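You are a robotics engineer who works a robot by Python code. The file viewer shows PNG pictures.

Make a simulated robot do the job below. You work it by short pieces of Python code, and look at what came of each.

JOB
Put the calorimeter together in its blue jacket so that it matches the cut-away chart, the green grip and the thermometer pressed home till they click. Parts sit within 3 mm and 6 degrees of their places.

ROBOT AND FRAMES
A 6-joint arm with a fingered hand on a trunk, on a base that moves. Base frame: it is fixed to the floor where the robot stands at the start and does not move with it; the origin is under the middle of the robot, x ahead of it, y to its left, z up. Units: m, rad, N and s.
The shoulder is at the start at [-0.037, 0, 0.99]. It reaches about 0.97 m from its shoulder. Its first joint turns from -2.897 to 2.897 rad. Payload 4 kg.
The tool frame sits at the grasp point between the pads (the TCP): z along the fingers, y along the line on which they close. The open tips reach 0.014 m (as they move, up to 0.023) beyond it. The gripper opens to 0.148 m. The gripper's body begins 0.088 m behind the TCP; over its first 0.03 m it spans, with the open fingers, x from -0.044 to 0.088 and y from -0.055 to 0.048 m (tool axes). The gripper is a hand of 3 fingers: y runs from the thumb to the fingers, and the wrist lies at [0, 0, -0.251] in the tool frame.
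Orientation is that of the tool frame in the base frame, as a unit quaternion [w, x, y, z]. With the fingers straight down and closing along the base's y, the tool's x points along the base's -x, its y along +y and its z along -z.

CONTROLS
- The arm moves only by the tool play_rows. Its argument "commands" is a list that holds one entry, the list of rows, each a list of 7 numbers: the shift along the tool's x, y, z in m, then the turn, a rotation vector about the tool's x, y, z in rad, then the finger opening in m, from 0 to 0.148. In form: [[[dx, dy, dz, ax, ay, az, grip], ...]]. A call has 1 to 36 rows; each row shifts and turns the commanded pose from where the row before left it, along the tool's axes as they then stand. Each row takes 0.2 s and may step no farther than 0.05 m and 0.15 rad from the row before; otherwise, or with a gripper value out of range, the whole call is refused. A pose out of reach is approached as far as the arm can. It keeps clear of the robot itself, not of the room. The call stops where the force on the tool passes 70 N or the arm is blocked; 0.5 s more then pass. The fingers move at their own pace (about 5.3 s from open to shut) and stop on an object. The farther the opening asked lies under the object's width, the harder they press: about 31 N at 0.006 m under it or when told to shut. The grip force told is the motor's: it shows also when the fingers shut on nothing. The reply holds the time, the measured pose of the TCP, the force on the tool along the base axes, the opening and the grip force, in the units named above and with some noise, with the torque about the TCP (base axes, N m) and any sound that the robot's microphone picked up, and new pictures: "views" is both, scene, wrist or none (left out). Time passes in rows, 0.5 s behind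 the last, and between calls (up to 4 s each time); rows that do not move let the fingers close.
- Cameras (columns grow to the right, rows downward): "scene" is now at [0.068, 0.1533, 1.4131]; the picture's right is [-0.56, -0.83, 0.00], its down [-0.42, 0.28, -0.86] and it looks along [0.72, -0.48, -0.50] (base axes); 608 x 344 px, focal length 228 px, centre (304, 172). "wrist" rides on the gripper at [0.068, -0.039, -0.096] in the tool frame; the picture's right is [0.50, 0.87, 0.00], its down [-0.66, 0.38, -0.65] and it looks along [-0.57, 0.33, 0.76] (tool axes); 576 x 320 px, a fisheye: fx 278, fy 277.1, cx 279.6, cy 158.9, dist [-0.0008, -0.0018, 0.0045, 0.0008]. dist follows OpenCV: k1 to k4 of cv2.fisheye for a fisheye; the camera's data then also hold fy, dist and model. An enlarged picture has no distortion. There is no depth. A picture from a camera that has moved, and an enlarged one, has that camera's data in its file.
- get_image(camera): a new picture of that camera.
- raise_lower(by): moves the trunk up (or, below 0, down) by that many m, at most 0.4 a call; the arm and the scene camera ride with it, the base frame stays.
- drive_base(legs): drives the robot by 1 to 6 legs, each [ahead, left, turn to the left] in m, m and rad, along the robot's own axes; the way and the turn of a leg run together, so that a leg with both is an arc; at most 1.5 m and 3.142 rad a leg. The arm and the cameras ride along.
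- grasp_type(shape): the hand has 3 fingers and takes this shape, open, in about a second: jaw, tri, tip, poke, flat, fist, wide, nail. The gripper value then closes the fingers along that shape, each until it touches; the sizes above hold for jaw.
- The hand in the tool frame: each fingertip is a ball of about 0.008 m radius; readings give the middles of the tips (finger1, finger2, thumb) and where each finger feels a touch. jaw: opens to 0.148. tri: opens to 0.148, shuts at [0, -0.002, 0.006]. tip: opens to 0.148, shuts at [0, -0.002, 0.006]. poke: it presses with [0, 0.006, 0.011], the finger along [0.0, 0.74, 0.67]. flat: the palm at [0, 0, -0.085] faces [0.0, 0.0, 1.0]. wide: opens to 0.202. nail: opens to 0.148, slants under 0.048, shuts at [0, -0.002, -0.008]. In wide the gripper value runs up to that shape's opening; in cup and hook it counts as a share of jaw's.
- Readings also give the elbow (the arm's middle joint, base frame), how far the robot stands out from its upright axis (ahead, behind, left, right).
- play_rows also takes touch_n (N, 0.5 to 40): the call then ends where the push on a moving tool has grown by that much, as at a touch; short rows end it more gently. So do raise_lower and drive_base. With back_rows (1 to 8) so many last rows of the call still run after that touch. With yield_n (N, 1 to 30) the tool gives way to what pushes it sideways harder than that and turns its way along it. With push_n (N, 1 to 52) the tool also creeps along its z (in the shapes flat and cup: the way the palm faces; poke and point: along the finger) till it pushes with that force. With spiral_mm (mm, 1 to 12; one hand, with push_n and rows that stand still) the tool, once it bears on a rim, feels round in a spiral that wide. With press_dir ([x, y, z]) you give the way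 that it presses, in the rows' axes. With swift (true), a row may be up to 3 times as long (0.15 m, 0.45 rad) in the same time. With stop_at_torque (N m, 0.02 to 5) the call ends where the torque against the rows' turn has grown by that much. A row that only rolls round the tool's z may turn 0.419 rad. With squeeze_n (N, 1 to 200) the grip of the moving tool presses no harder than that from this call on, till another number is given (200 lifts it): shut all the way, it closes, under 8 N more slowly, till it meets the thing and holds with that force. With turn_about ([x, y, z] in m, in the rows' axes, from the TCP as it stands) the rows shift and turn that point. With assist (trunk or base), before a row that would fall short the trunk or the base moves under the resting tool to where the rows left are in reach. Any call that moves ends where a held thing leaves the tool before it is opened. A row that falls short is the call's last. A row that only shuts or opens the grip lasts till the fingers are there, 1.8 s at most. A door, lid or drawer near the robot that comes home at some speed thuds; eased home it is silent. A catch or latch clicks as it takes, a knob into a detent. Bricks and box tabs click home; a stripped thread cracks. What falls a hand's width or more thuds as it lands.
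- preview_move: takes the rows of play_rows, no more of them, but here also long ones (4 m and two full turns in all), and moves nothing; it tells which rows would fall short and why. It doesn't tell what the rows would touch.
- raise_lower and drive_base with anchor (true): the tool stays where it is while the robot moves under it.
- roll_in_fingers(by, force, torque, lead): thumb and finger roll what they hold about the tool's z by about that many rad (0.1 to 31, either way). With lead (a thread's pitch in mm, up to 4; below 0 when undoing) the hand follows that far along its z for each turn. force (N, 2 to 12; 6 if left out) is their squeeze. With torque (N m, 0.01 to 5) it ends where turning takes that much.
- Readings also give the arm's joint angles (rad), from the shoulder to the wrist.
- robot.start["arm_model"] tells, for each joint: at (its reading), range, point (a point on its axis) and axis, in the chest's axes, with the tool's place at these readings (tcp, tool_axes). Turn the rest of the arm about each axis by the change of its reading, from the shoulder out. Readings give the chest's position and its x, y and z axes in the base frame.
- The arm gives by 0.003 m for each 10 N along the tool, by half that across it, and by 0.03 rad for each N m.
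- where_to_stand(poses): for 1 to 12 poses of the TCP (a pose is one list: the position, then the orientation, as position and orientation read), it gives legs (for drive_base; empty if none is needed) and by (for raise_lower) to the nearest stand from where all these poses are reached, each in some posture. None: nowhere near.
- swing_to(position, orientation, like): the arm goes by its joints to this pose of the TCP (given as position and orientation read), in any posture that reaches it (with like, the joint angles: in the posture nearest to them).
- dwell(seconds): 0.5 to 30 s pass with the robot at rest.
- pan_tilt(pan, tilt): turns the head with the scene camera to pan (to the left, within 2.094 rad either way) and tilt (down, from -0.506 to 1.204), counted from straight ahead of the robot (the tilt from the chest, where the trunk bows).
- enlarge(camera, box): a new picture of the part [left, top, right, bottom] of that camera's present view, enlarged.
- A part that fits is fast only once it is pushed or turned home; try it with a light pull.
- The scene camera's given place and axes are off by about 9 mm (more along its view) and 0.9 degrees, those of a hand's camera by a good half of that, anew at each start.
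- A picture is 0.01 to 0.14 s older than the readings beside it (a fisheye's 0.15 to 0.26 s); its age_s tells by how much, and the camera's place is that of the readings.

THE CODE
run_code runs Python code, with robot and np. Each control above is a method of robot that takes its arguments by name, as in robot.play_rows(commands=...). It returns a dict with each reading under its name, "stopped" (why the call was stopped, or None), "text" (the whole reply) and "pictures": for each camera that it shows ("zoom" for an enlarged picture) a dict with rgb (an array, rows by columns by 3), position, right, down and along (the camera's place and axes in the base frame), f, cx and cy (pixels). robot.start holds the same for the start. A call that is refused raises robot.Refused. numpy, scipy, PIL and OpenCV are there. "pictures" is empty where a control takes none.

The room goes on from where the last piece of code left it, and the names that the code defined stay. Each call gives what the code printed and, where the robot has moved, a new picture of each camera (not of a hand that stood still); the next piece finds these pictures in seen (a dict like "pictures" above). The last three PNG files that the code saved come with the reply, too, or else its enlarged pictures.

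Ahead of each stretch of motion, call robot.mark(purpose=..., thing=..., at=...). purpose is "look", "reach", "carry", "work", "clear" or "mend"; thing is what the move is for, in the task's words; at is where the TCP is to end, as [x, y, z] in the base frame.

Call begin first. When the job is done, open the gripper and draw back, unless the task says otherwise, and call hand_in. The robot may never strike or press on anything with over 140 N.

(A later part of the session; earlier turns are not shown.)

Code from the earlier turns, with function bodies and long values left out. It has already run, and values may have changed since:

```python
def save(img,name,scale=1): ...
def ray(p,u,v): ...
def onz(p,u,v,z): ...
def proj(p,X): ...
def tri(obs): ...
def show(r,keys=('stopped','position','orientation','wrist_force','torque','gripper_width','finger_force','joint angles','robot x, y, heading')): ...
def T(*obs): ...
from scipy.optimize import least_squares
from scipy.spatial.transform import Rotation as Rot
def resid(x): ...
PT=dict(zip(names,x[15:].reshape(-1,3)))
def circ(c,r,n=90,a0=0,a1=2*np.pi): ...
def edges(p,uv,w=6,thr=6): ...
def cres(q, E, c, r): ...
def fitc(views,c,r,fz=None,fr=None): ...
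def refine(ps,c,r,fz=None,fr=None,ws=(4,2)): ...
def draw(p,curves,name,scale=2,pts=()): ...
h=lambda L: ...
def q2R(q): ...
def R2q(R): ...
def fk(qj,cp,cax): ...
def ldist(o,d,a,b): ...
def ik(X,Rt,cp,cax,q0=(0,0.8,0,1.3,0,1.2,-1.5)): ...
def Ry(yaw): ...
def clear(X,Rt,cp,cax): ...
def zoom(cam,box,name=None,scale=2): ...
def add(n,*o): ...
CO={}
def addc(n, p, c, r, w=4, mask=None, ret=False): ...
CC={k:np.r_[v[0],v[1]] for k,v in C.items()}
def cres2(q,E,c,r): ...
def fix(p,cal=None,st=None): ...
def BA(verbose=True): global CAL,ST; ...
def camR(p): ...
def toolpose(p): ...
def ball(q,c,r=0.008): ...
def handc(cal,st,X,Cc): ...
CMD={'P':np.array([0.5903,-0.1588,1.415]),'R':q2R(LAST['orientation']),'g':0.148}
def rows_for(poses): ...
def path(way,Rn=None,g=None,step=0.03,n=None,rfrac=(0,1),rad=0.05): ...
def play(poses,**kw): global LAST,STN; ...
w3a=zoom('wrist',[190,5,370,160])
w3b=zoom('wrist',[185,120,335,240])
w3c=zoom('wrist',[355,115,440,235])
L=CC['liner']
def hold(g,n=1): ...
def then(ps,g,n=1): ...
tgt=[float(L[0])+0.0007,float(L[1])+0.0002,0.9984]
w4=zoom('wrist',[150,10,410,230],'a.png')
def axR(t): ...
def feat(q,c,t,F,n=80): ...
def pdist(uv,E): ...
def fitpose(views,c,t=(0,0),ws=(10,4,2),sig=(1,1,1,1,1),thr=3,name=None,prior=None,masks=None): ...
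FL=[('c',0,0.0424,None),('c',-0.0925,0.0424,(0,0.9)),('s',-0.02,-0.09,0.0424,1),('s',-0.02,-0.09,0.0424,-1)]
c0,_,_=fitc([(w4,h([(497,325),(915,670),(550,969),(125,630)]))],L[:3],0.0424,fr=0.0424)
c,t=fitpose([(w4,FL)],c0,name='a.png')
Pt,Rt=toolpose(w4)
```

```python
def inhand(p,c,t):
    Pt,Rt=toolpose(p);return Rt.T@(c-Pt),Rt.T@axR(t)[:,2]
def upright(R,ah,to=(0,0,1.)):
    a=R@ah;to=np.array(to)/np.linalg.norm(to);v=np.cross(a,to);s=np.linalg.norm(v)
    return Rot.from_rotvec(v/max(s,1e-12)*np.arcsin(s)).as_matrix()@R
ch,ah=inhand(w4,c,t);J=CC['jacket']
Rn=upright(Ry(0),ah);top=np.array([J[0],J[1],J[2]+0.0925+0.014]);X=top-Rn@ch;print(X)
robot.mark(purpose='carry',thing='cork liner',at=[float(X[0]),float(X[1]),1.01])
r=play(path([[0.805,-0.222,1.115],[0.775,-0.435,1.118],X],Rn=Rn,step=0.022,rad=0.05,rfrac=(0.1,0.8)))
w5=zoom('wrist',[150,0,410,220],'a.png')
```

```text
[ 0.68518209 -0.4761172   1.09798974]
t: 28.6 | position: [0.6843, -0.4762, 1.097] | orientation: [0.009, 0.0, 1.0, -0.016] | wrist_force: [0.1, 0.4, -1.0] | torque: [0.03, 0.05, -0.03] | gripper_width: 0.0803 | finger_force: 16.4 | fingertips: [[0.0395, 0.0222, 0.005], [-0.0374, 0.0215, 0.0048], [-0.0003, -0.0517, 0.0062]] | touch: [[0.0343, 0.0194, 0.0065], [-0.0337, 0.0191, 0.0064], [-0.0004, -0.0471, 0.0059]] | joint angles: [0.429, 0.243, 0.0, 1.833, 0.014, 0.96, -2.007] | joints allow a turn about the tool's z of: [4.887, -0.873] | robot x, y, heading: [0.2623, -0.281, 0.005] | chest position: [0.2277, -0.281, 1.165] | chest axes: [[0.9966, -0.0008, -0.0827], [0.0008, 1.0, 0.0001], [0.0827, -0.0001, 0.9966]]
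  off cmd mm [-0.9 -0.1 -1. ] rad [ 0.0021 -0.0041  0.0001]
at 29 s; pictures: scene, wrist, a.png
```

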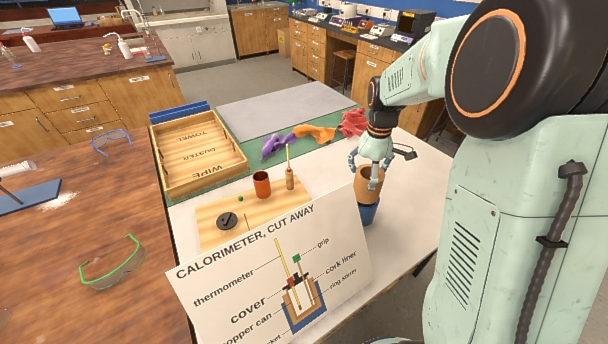

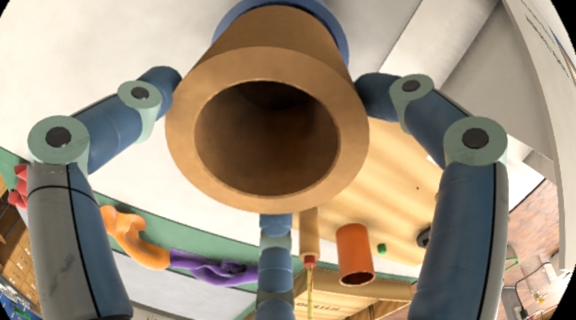

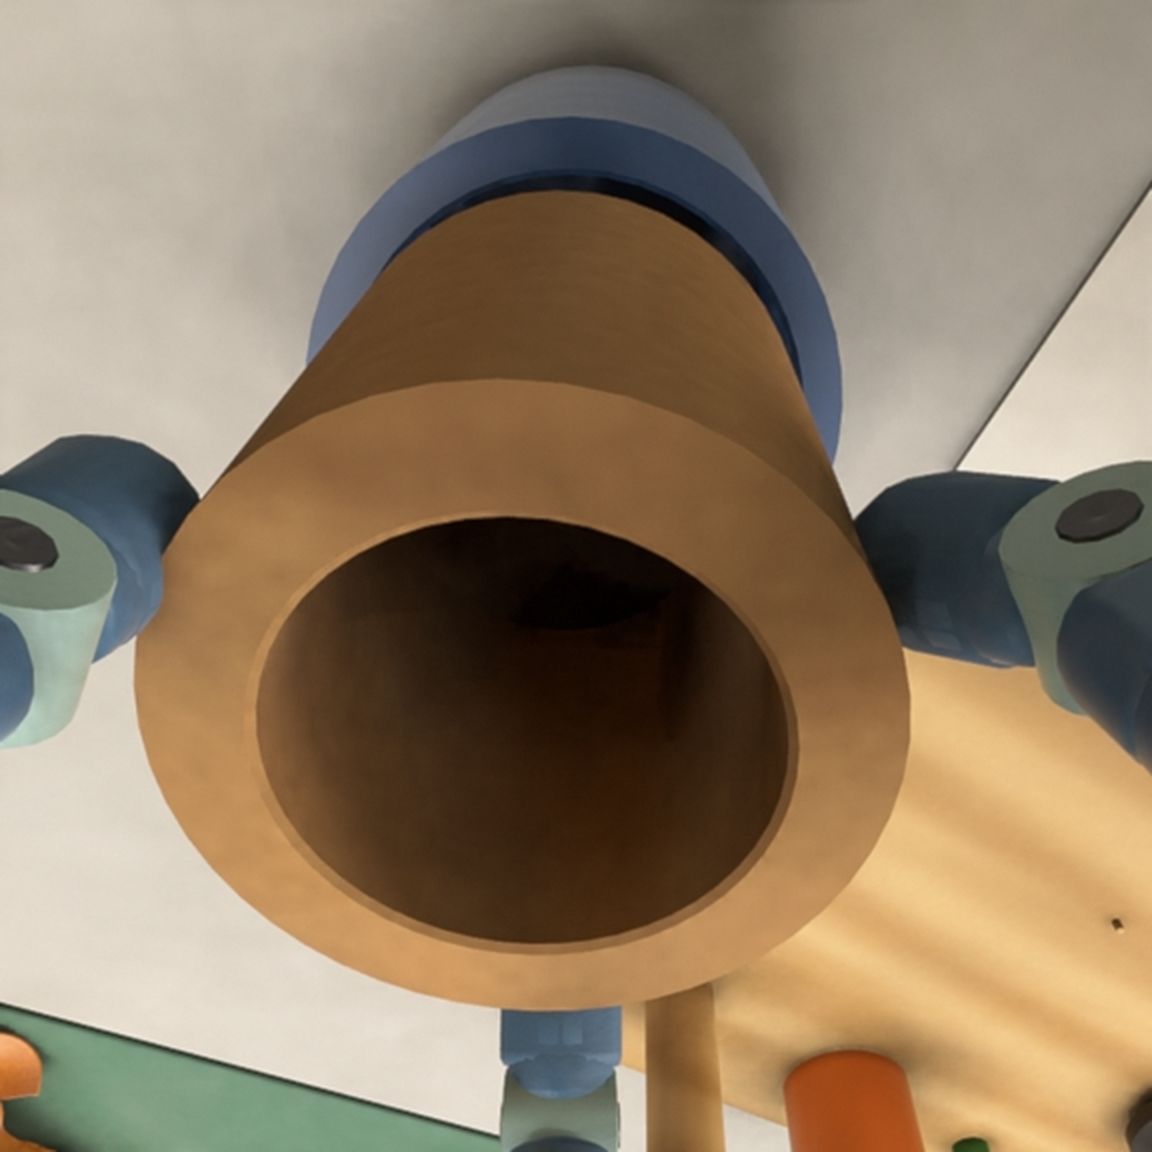

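```python
def pred(p,ch,ah):
    Pt,Rt=toolpose(p);a=Rt@ah;return Pt+Rt@ch,a[:2]/a[2]
s5=zoom('scene',[335,160,405,228],'b.png')
c,t=fitpose([(w5,FL)],*pred(w5,ch,ah),ws=(4,2))
print('bottom',c-0.0925*axR(t)[:,2],'tool',toolpose(w5)[0],CMD['P'])
FJ=[('c',0,0.0511,(0,1.6))]
cj,_=fitpose([(w5,FJ)],J[:3],ws=(5,2),sig=(1,1,1e-5,1e-5,1e-5),name='a.png')
cs_,ts_=fitpose([(s5,[('c',-0.0925,0.0424,(0.3,0.9)),('s',-0.01,-0.09,0.0424,1),('c',0,0.0424,None)])],c,t,ws=(4,2),sig=(1,1,1e-4,1e-3,1e-3),name='b.png')
cj2,_=fitpose([(s5,[('c',0,0.0511,(0.7,1.0)),('s',-0.01,-0.09,0.0511,1)])],J[:3],ws=(4,2),sig=(1,1,1e-5,1e-5,1e-5),name='c.png')
```

```text
fit c [ 0.6843 -0.4813  1.1024] lean [-0.0014  0.0008] med 0.24 inl 161 / 165
bottom [ 0.68443069 -0.48138412  1.00985826] tool [ 0.68439319 -0.4764365   1.09708153] [ 0.68518209 -0.4761172   1.09798974]
fit c [ 0.6845 -0.4803  0.9968] lean [ 0. -0.] med 0.19 inl 56 / 56
fit c [ 0.684  -0.4828  1.1024] lean [-0.0015  0.0008] med 0.33 inl 102 / 131
fit c [ 0.6851 -0.4806  0.9968] lean [-0. -0.] med 0.03 inl 61 / 64
at 29 s; pictures: a.png, b.png, c.png
```

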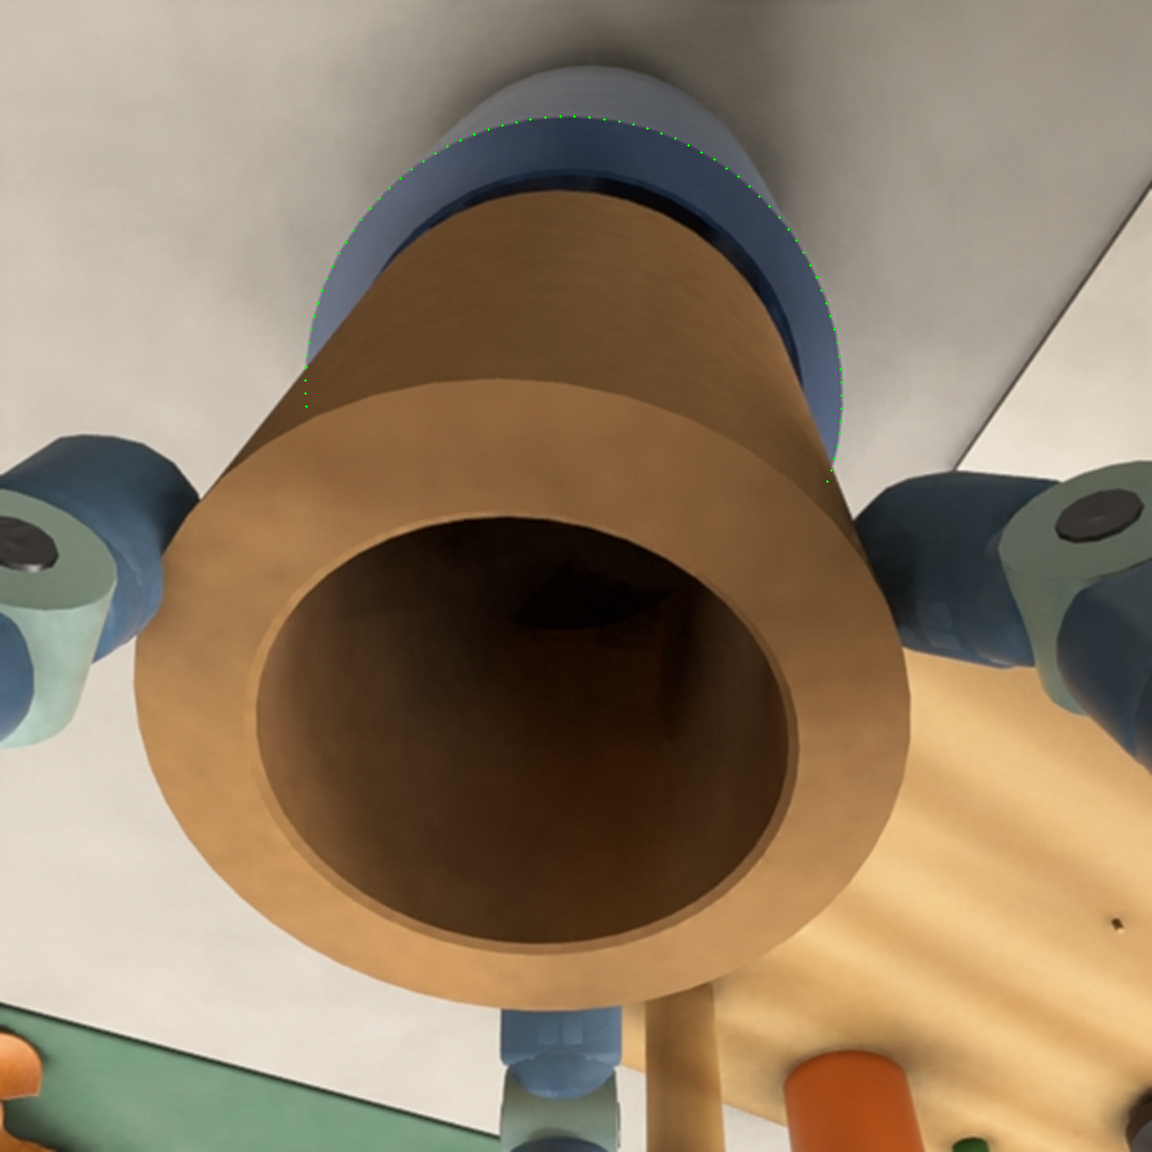

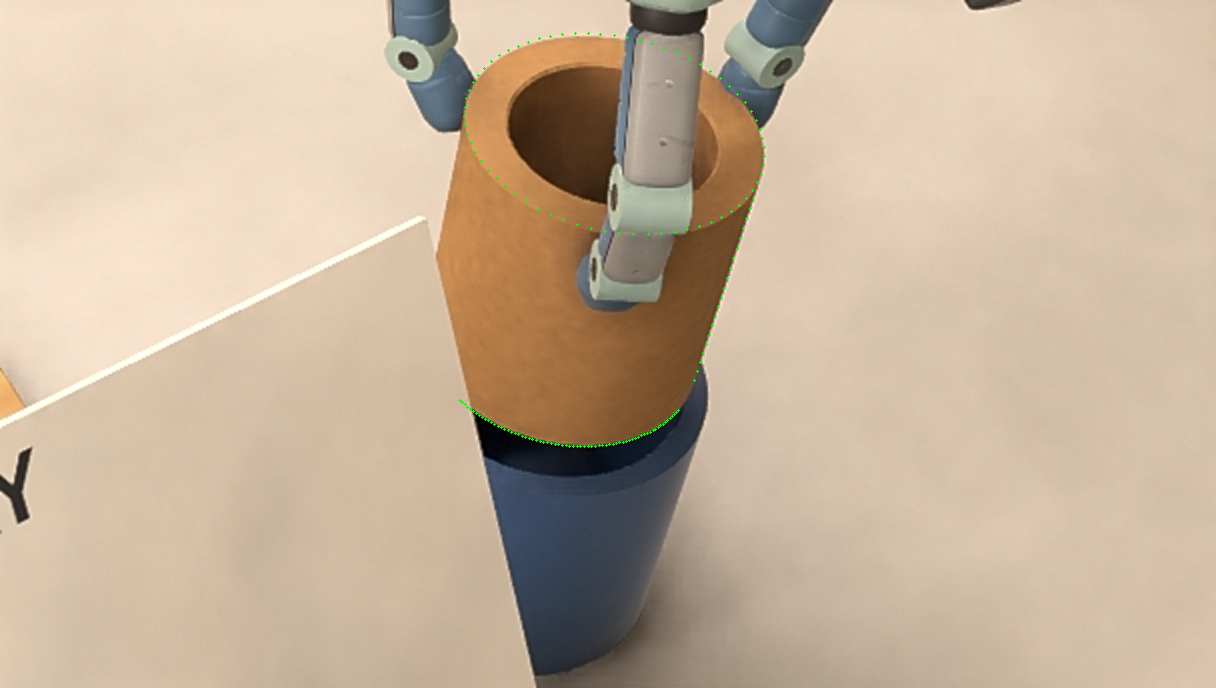

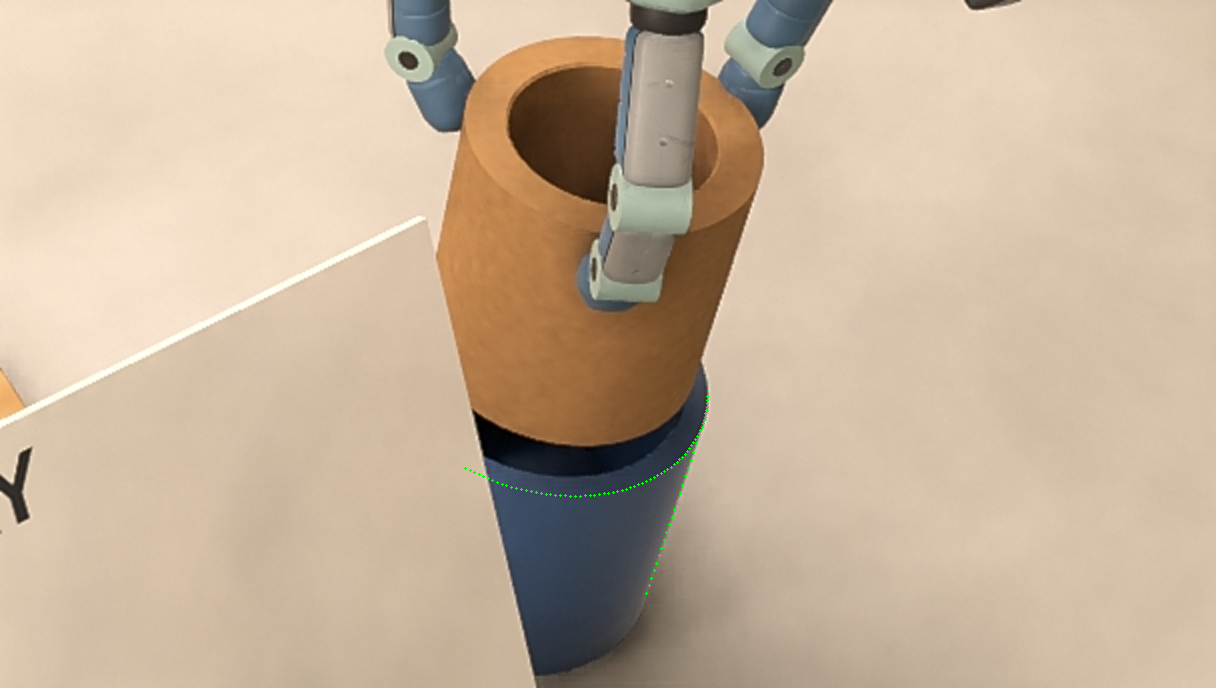

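```python
X=CMD['P']+[0.0002,0.0012,0]
robot.mark(purpose='carry',thing='cork liner',at=[float(X[0]),float(X[1]),1.009])
ps=[(np.array([X[0],X[1],z]),CMD['R'],CMD['g']) for z in np.r_[np.arange(1.093,1.017,-0.005),1.015,1.0125,1.010,1.008]]
r=play(ps,touch_n=5)
s6=zoom('scene',[335,170,405,232],'b.png')
```

```text
t: 33.0 | position: [0.6849, -0.4744, 1.0135] | orientation: [0.007, -0.001, 1.0, -0.017] | wrist_force: [0.5, 0.4, 1.0] | torque: [0.06, 0.0, 0.0] | gripper_width: 0.0803 | finger_force: 15.8 | fingertips: [[0.0379, 0.022, 0.0055], [-0.038, 0.0227, 0.0064], [-0.0003, -0.0517, 0.0062]] | touch: [[0.0335, 0.0195, 0.0072], [-0.034, 0.0187, 0.0057], [0.0001, -0.0469, 0.0066]] | joint angles: [0.419, 0.365, 0.0, 1.925, 0.014, 0.749, -2.0] | joints allow a turn about the tool's z of: [4.887, -0.873] | robot x, y, heading: [0.2623, -0.281, 0.005] | chest position: [0.2277, -0.2809, 1.165] | chest axes: [[0.9966, -0.0008, -0.0827], [0.0008, 1.0, 0.0], [0.0827, -0.0001, 0.9966]] | stopped in row 20: the force on the tool changed by as much as was asked; the commanded pose now lies on the row's line, as far along as the tool got
  off cmd mm [-0.5  0.5  5.5] rad [ 0.0001 -0.      0.002 ]
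at 33 s; pictures: scene, wrist, b.png
```

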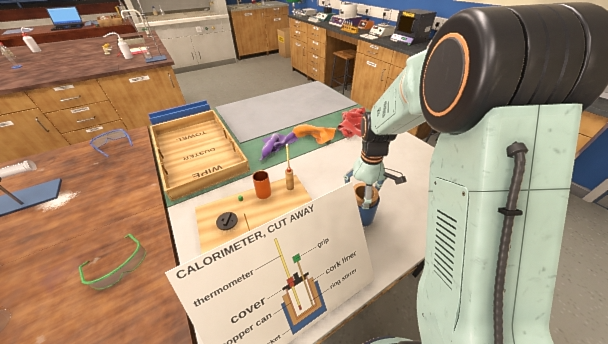

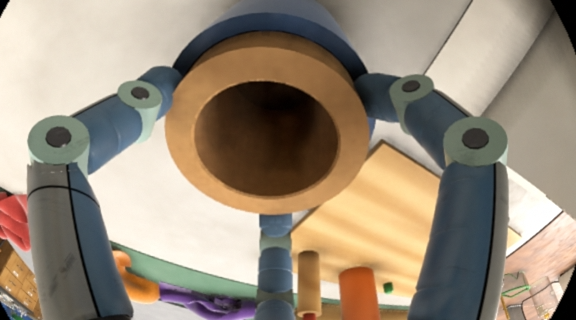

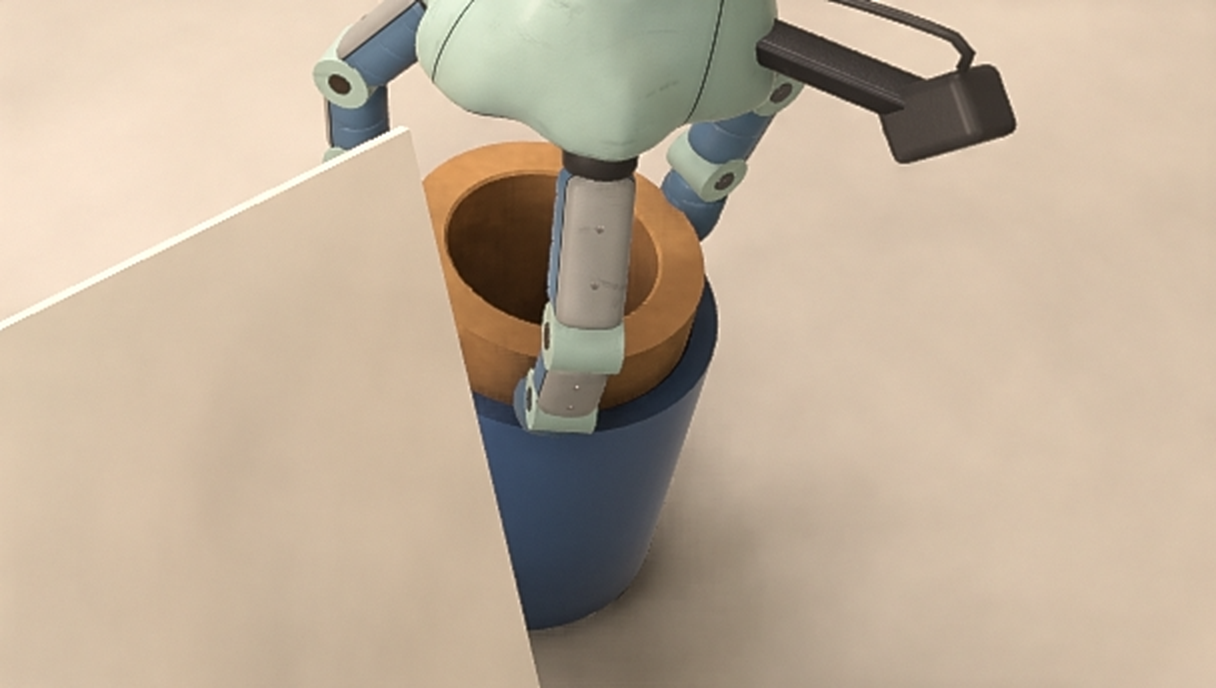

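```python
def handpts():
    S=[]
    for e in ([0,-1],[.866,.5],[-.866,.5]):
        for rho,z,rr in ((0.05,-0.075,0.01),(0.068,-0.048,0.011),(0.065,-0.016,0.01),(0.055,0.006,0.009)): S.append([e[0]*rho,e[1]*rho,z,rr])
    S+=[[0.075,-0.043,-0.106,0.025],[0,0,-0.12,0.055],[0,0,-0.18,0.045],[0,0,-0.25,0.05]]
    return np.array(S)
HP=handpts()
a_,b_=np.meshgrid(np.linspace(0,1,43),np.linspace(0,1,31))
CH=(PT['cBL']+a_[...,None]*(PT['cBR']-PT['cBL'])+b_[...,None]*(PT['cTL']-PT['cBL'])).reshape(-1,3)
vert=lambda X,z0=0.906: np.linspace([X[0],X[1],z0],X[:3],30)
OB={'chart':CH,'thermo':vert(PT['thermo']),'rod':vert(PT['rod'])}
def check(ps,extra=None):
    H=HP if extra is None else np.vstack([HP,extra]);out={}
    seq=[(CMD['P'],CMD['R'],0)]+list(ps)
    for k,O in OB.items():
        m=9
        for (X0,_,_),(X1,R,_) in zip(seq,seq[1:]):
            for X in ((X0+X1)/2,X1):
                W=X+H[:,:3]@R.T;m=min(m,(np.linalg.norm(W[:,None]-O[None],axis=2).min(1)-H[:,3]).min())
        out[k]=round(float(m),3)
    rows=np.array(rows_for(ps));print('clear',out,'rows',len(ps),'max step',np.linalg.norm(rows[:,:3],axis=1).max().round(3),np.linalg.norm(rows[:,3:6],axis=1).max().round(3))
    return min(out.values())
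K=CC['can']
robot.mark(purpose='clear',thing='cork liner',at=[0.685,-0.475,1.05])
CMD['P']=np.array([0.6854,-0.4749,1.0135])
ps=hold(0.102)+path([[0.6854,-0.476,1.05]],g=0.102,step=0.018)
r=play(ps)
w7=zoom('wrist',[170,0,390,190],'a.png')
c,t=fitpose([(w7,[('c',0,0.0424,None)])],[0.6847,-0.4803,1.013],sig=(1,1,1,1e-3,1e-3),name='a.png')
cj,_=fitpose([(w7,FJ)],[0.6847,-0.4803,0.9968],ws=(8,4,2),sig=(1,1,1e-5,1e-5,1e-5))
```

```text
t: 35.1 | position: [0.6842, -0.4768, 1.0507] | orientation: [0.008, 0.0, 1.0, -0.018] | wrist_force: [-0.4, -0.7, -0.4] | torque: [-0.01, 0.0, 0.01] | gripper_width: 0.103 | finger_force: 0.1 | fingertips: [[0.0509, 0.0304, 0.0064], [-0.0514, 0.0301, 0.0065], [0.0011, -0.0585, 0.0062]] | joint angles: [0.426, 0.305, 0.0, 1.892, 0.012, 0.838, -2.005] | joints allow a turn about the tool's z of: [4.887, -0.873] | robot x, y, heading: [0.2623, -0.281, 0.005] | chest position: [0.2277, -0.2809, 1.165] | chest axes: [[0.9966, -0.0008, -0.0827], [0.0008, 1.0, 0.0], [0.0827, 0.0, 0.9966]]
  off cmd mm [-1.2 -0.8  0.7] rad [-0.0019 -0.0021  0.    ]
fit c [ 0.6845 -0.4797  1.015 ] lean [ 0. -0.] med 0.24 inl 58 / 58
fit c [ 0.6853 -0.4799  0.9968] lean [0. 0.] med 0.47 inl 31 / 37
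at 35 s; pictures: scene, wrist, a.png
```

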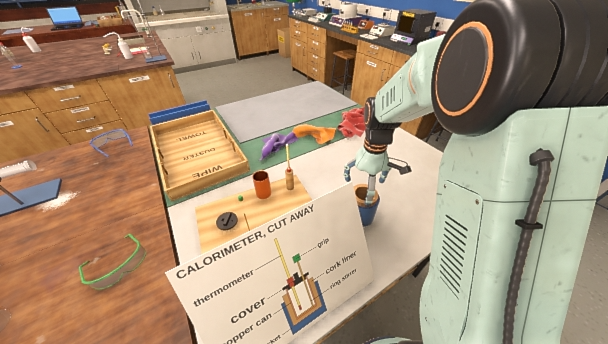

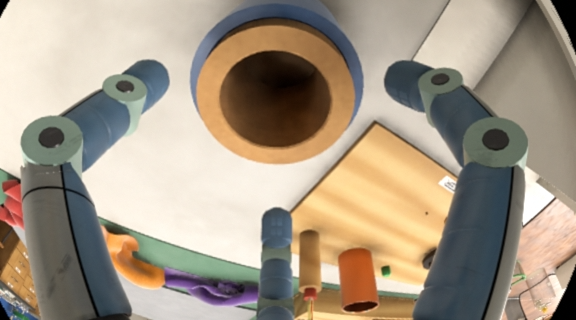

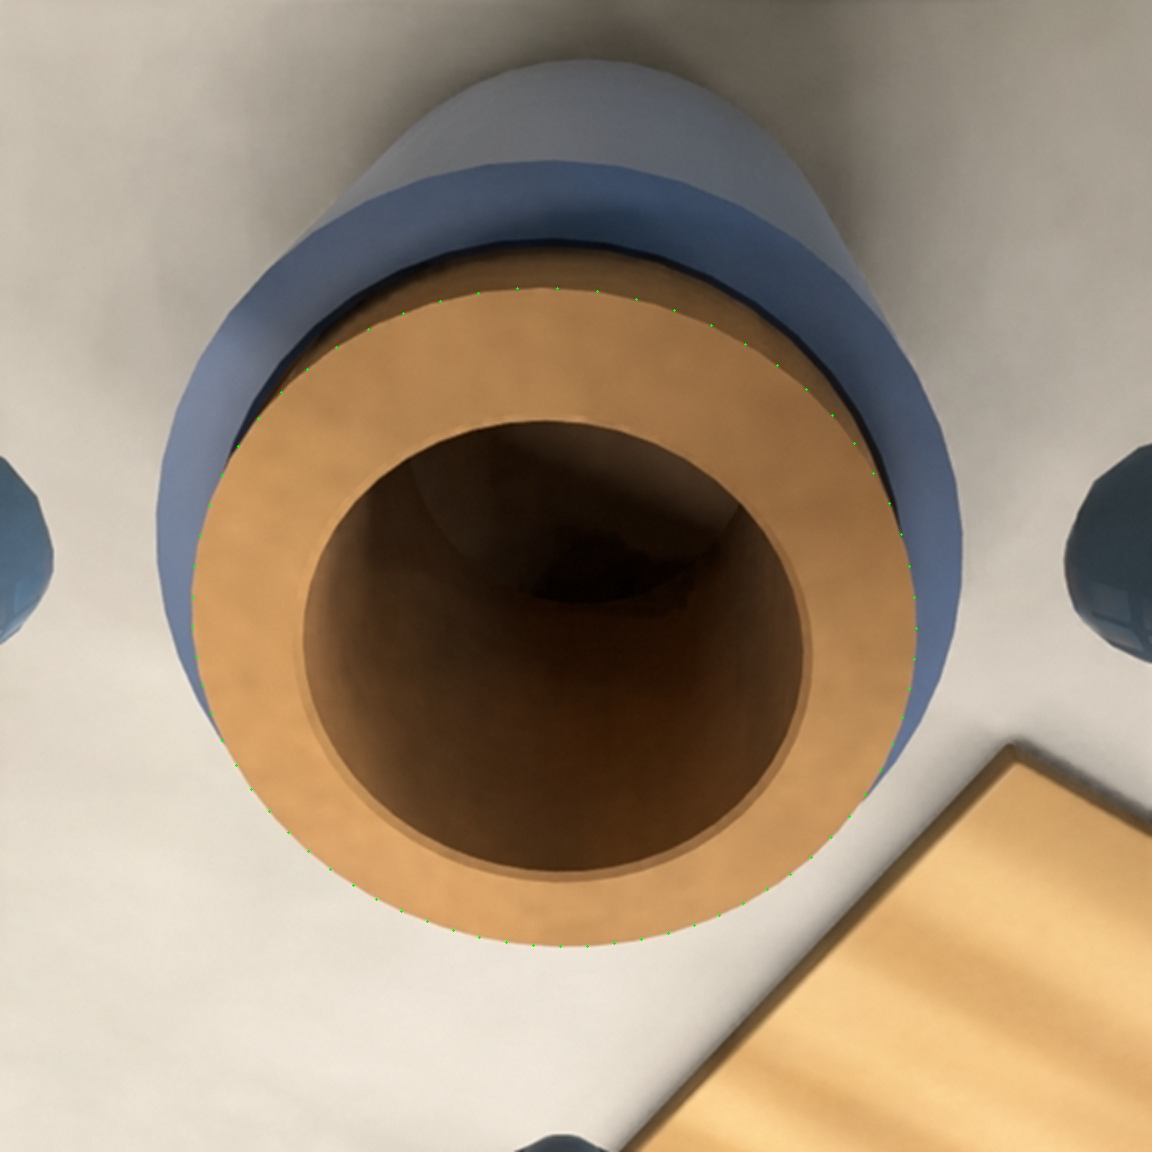

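```python
LIN=np.array([0.6845,-0.4797,1.015])
X=np.array([K[0]+0.0008,K[1]+0.003,1.0035])
robot.mark(purpose='reach',thing='copper can',at=X.tolist())
ps=path([[0.77,-0.445,1.14],[X[0]-0.01,X[1]+0.003,1.165],X+[0,0,0.03]],Rn=Ry(0),g=0.084,step=0.028,rad=0.07)
ps+=[(X+[0,0,dz],Ry(0),0.084) for dz in (0.017,0.007,0.001,0)]
ps=then(ps,0.049,2)
if check(ps)>0.015:
    r=play(ps,squeeze_n=12)
    w8=zoom('wrist',[170,10,390,200],'a.png')
```

```text
clear {'chart': 0.06, 'thermo': 0.029, 'rod': 0.123} rows 25 max step 0.034 0.002
t: 41.0 | position: [0.9158, -0.199, 1.0039] | orientation: [0.002, 0.0, 1.0, 0.0] | wrist_force: [-0.7, 0.6, -1.0] | mean force: [-0.22, 0.3, -0.23] | torque: [-0.01, -0.01, 0.0] | gripper_width: 0.056 | finger_force: 12.8 | fingertips: [[0.0298, 0.0174, 0.0049], [-0.0286, 0.0167, 0.0053], [-0.0002, -0.034, 0.0052]] | touch: [[0.0263, 0.014, 0.0049], [-0.024, 0.0136, 0.0047], [0.0013, -0.0289, 0.0052]] | joint angles: [-0.127, 0.873, 0.0, 0.995, -0.014, 1.187, -1.44] | joints allow a turn about the tool's z of: [4.363, -1.571] | robot x, y, heading: [0.2623, -0.281, 0.005] | chest position: [0.2278, -0.2809, 1.165] | chest axes: [[0.9966, -0.0008, -0.0827], [0.0008, 1.0, 0.0], [0.0827, -0.0001, 0.9966]]
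  off cmd mm [0.1 0.4 0.4] rad [ 0.    -0.004  0.   ]
at 41 s; pictures: scene, wrist, a.png
```

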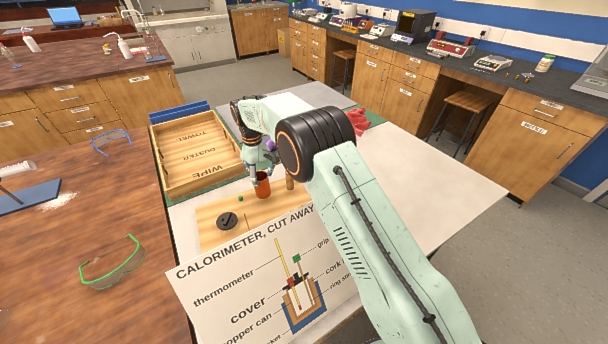

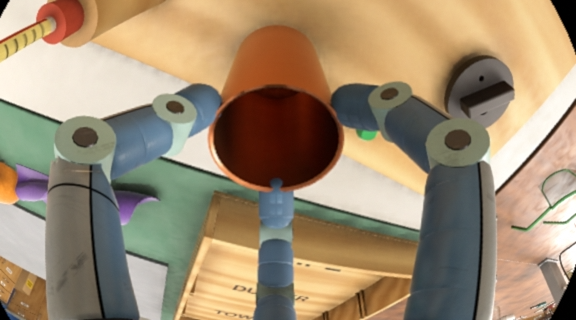

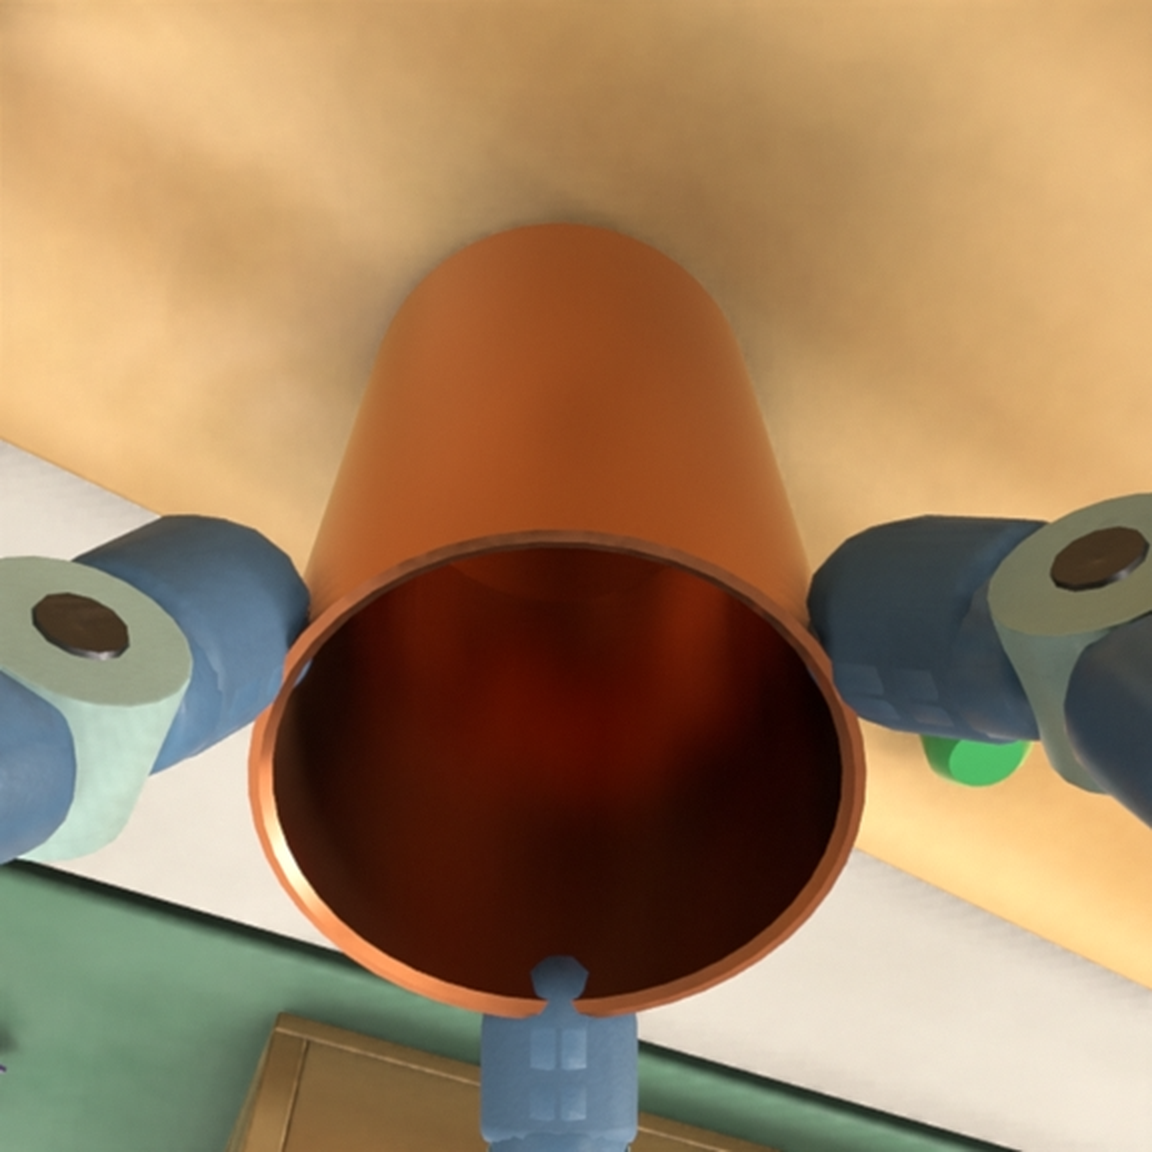

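```python
FK=[('c',0,0.0292,None),('c',-0.094,0.0292,(0,0.9)),('s',-0.025,-0.09,0.0292,1),('s',-0.025,-0.09,0.0292,-1)]
c0,_,_=fitc([(w8,h([(560,530),(866,775),(500,1015),(249,770)]))],K[:3],0.0292,fr=0.0292);print(c0)
c,t=fitpose([(w8,FK)],c0,ws=(2,2),name='a.png')
c,t=fitpose([(w8,FK[1:])],c,t,ws=(10,4),sig=(1e-5,1e-5,1e-5,1,1))
c,t=fitpose([(w8,FK)],c,t,ws=(2,2),name='a.png')
ch,ah=inhand(w8,c,t);print(toolpose(w8)[0],ch,ah)
w8b=zoom('wrist',[435,45,525,135],'b.png');addc('cover',w8b,CC['cover'][:3],CC['cover'][3],w=6)
w8c=zoom('wrist',[0,0,130,70]);draw(w8c,[vert(PT['thermo'])],'c.png')
```

```text
[ 0.91461681 -0.19990373  1.00312877]
fit c [ 0.9144 -0.2     1.0034] lean [-0.0018  0.0174] med 0.12 inl 161 / 164
fit c [ 0.9144 -0.2     1.0034] lean [-0.0018  0.0174] med 0.0 inl 107 / 109
fit c [ 0.9144 -0.2     1.0034] lean [-0.0018  0.0173] med 0.01 inl 162 / 163
[ 0.91412274 -0.20020695  1.00359801] [-0.00030588  0.00023546  0.00020413] [-0.00333295  0.01610346 -0.99986478]
cover 10 [ 0.8381 -0.05    0.9214] 70.5 0.85
at 41 s; pictures: a.png, b.png, c.png
```

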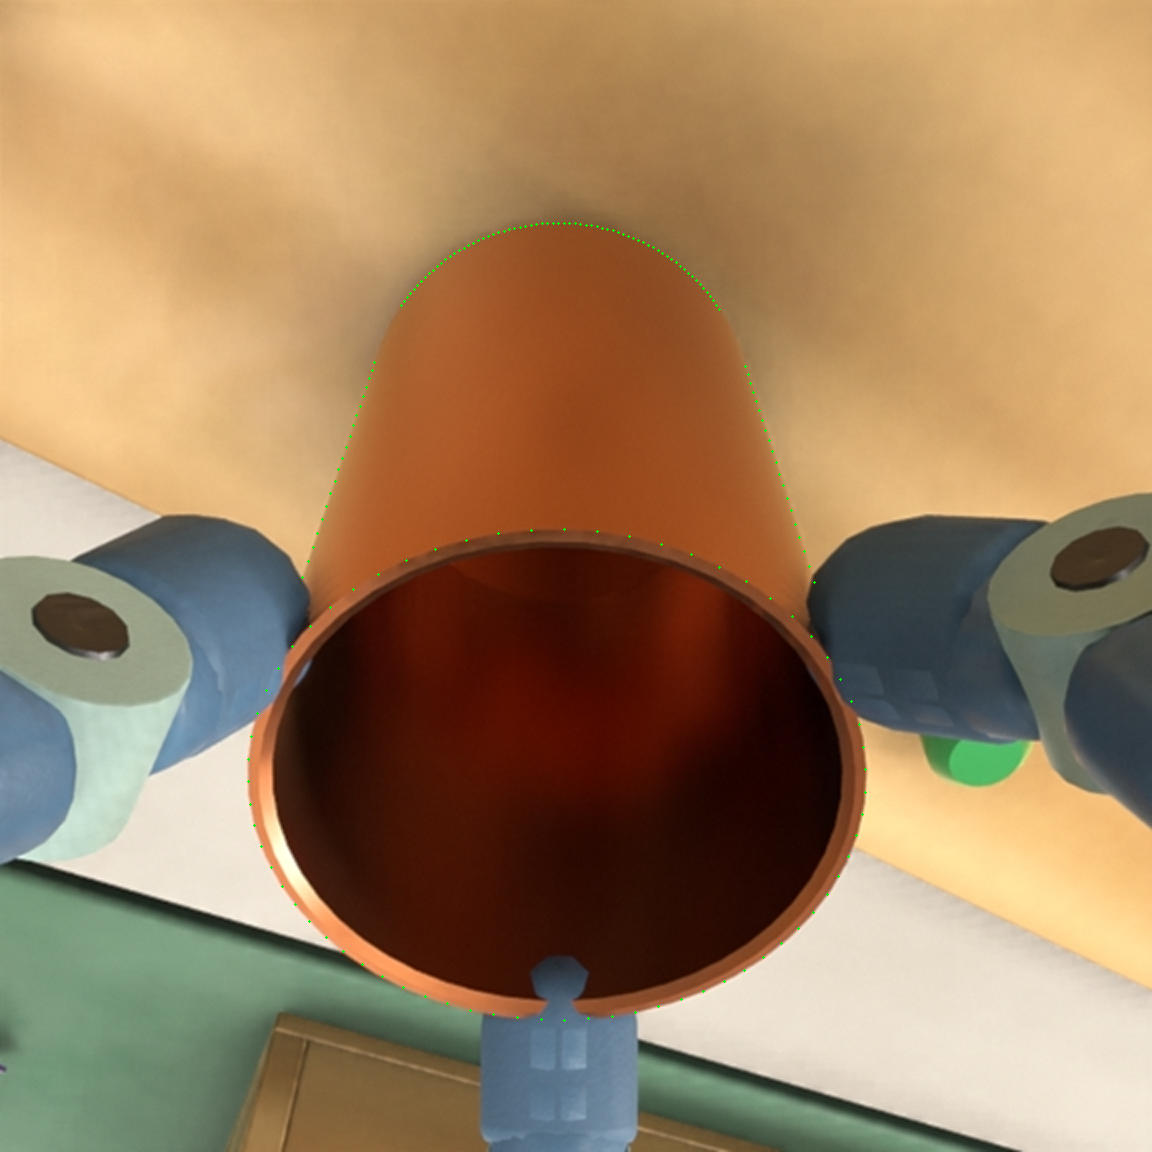

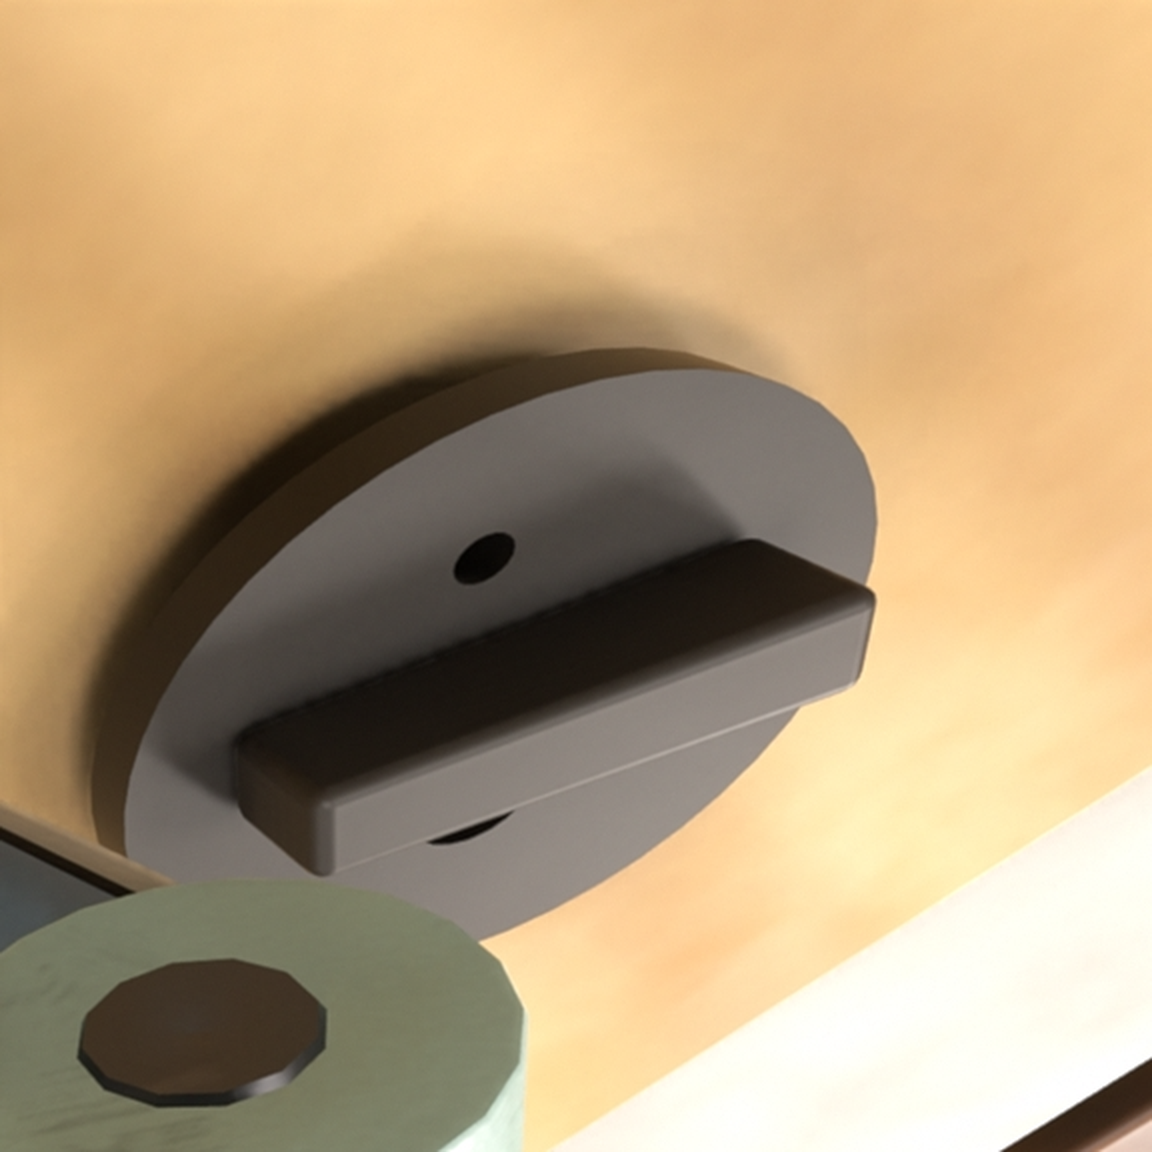

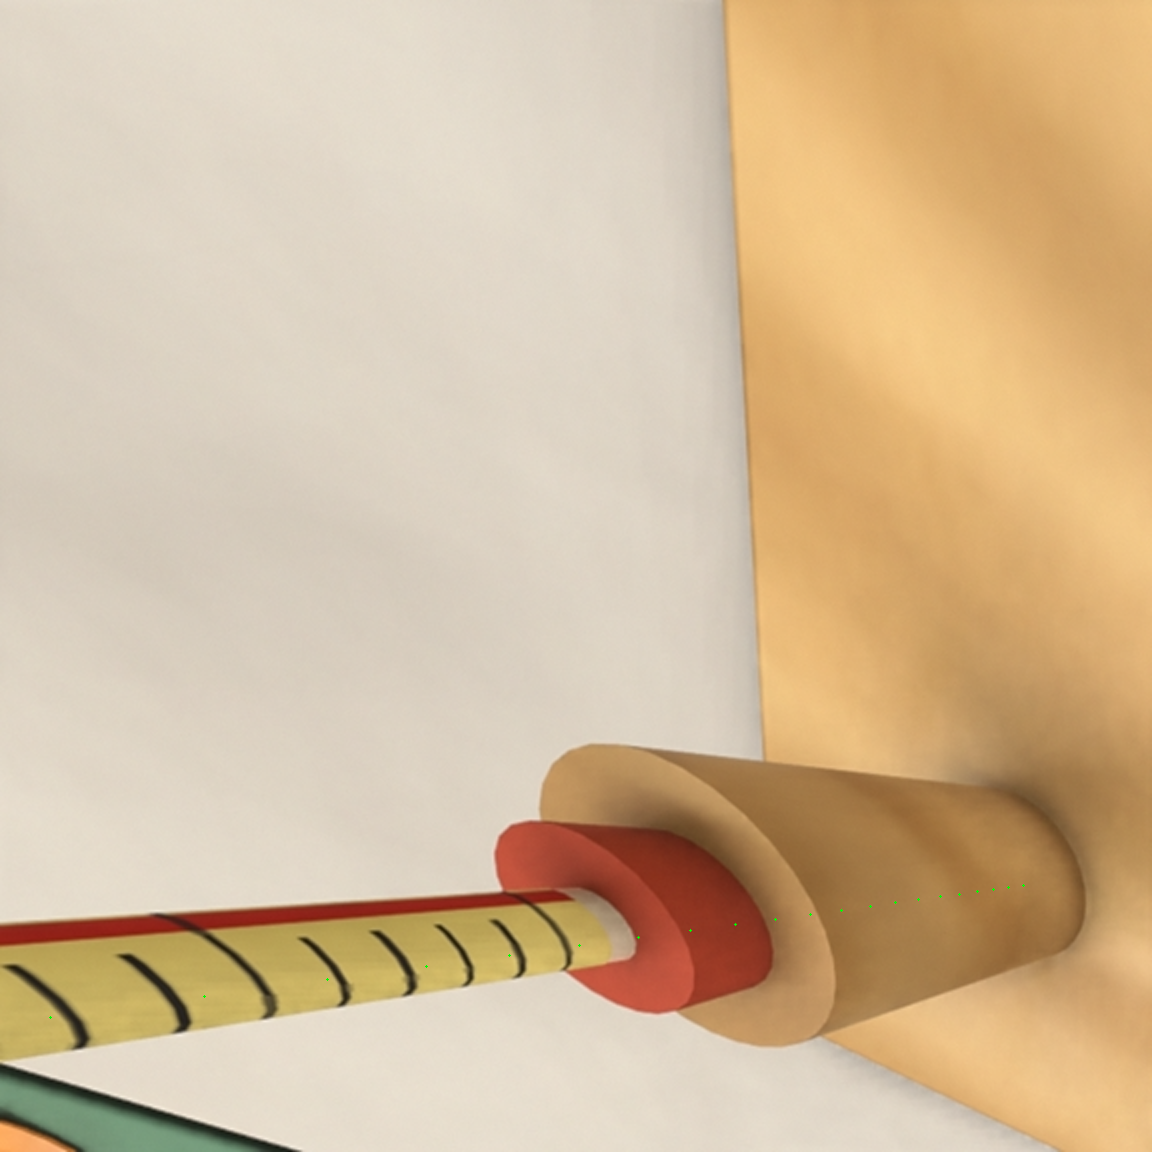

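```python
CO['cover'].pop()
Rn=upright(Ry(0),ah);X=LIN+[0.0007,0.0003,0.0955+0.013]-Rn@ch
robot.mark(purpose='carry',thing='copper can',at=[float(X[0]),float(X[1]),1.03])
ps=path([[0.912,-0.198,1.06],[0.79,-0.205,1.12],[0.772,-0.435,1.135],X],Rn=Rn,step=0.022,rad=0.06,rfrac=(0.1,0.8))
if check(ps,np.array([[0,0,z,0.03] for z in (0.02,0.05,0.08)]))>0.015:
    r=play(ps)
    w9=zoom('wrist',[170,0,390,200])
    c,t=fitpose([(w9,FK)],*pred(w9,ch,ah),ws=(4,2),name='a.png')
    print('bottom',c-0.095*axR(t)[:,2],'tool',toolpose(w9)[0],CMD['P'])
    cl,_=fitpose([(w9,[('c',0,0.0424,(0,1.8))])],LIN,ws=(5,2),sig=(1,1,1e-5,1e-5,1e-5),name='b.png')
```

```text
clear {'chart': 0.056, 'thermo': 0.028, 'rod': 0.083} rows 23 max step 0.027 0.001
t: 46.1 | position: [0.6851, -0.4791, 1.1254] | orientation: [0.003, 0.001, 1.0, 0.007] | wrist_force: [-0.3, 0.7, -1.7] | torque: [0.01, 0.0, 0.02] | gripper_width: 0.0563 | finger_force: 11.8 | fingertips: [[0.0303, 0.0159, 0.0058], [-0.0288, 0.0163, 0.0052], [0.0004, -0.0344, 0.0043]] | touch: [[0.0261, 0.0129, 0.0056], [-0.024, 0.0146, 0.0051], [0.0013, -0.0291, 0.004]] | joint angles: [0.459, 0.236, 0.0, 1.758, 0.058, 1.075, -2.056] | joints allow a turn about the tool's z of: [5.061, -0.873] | robot x, y, heading: [0.2623, -0.281, 0.005] | chest position: [0.2277, -0.2809, 1.165] | chest axes: [[0.9966, -0.0008, -0.0827], [0.0008, 1.0, 0.0], [0.0827, 0.0, 0.9966]]
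  off cmd mm [0.2 0.5 1.7] rad [-0.0021 -0.0027 -0.002 ]
fit c [ 0.685  -0.4808  1.1252] lean [ 0.0004 -0.001 ] med 0.18 inl 152 / 154
bottom [ 0.6849411  -0.48066547  1.0301544 ] tool [ 0.68497156 -0.4803692   1.12519105] [ 0.68489345 -0.47963871  1.12369929]
fit c [ 0.6845 -0.4802  1.015 ] lean [-0. -0.] med 0.2 inl 57 / 58
at 46 s; pictures: scene, wrist, a.png, b.png
```

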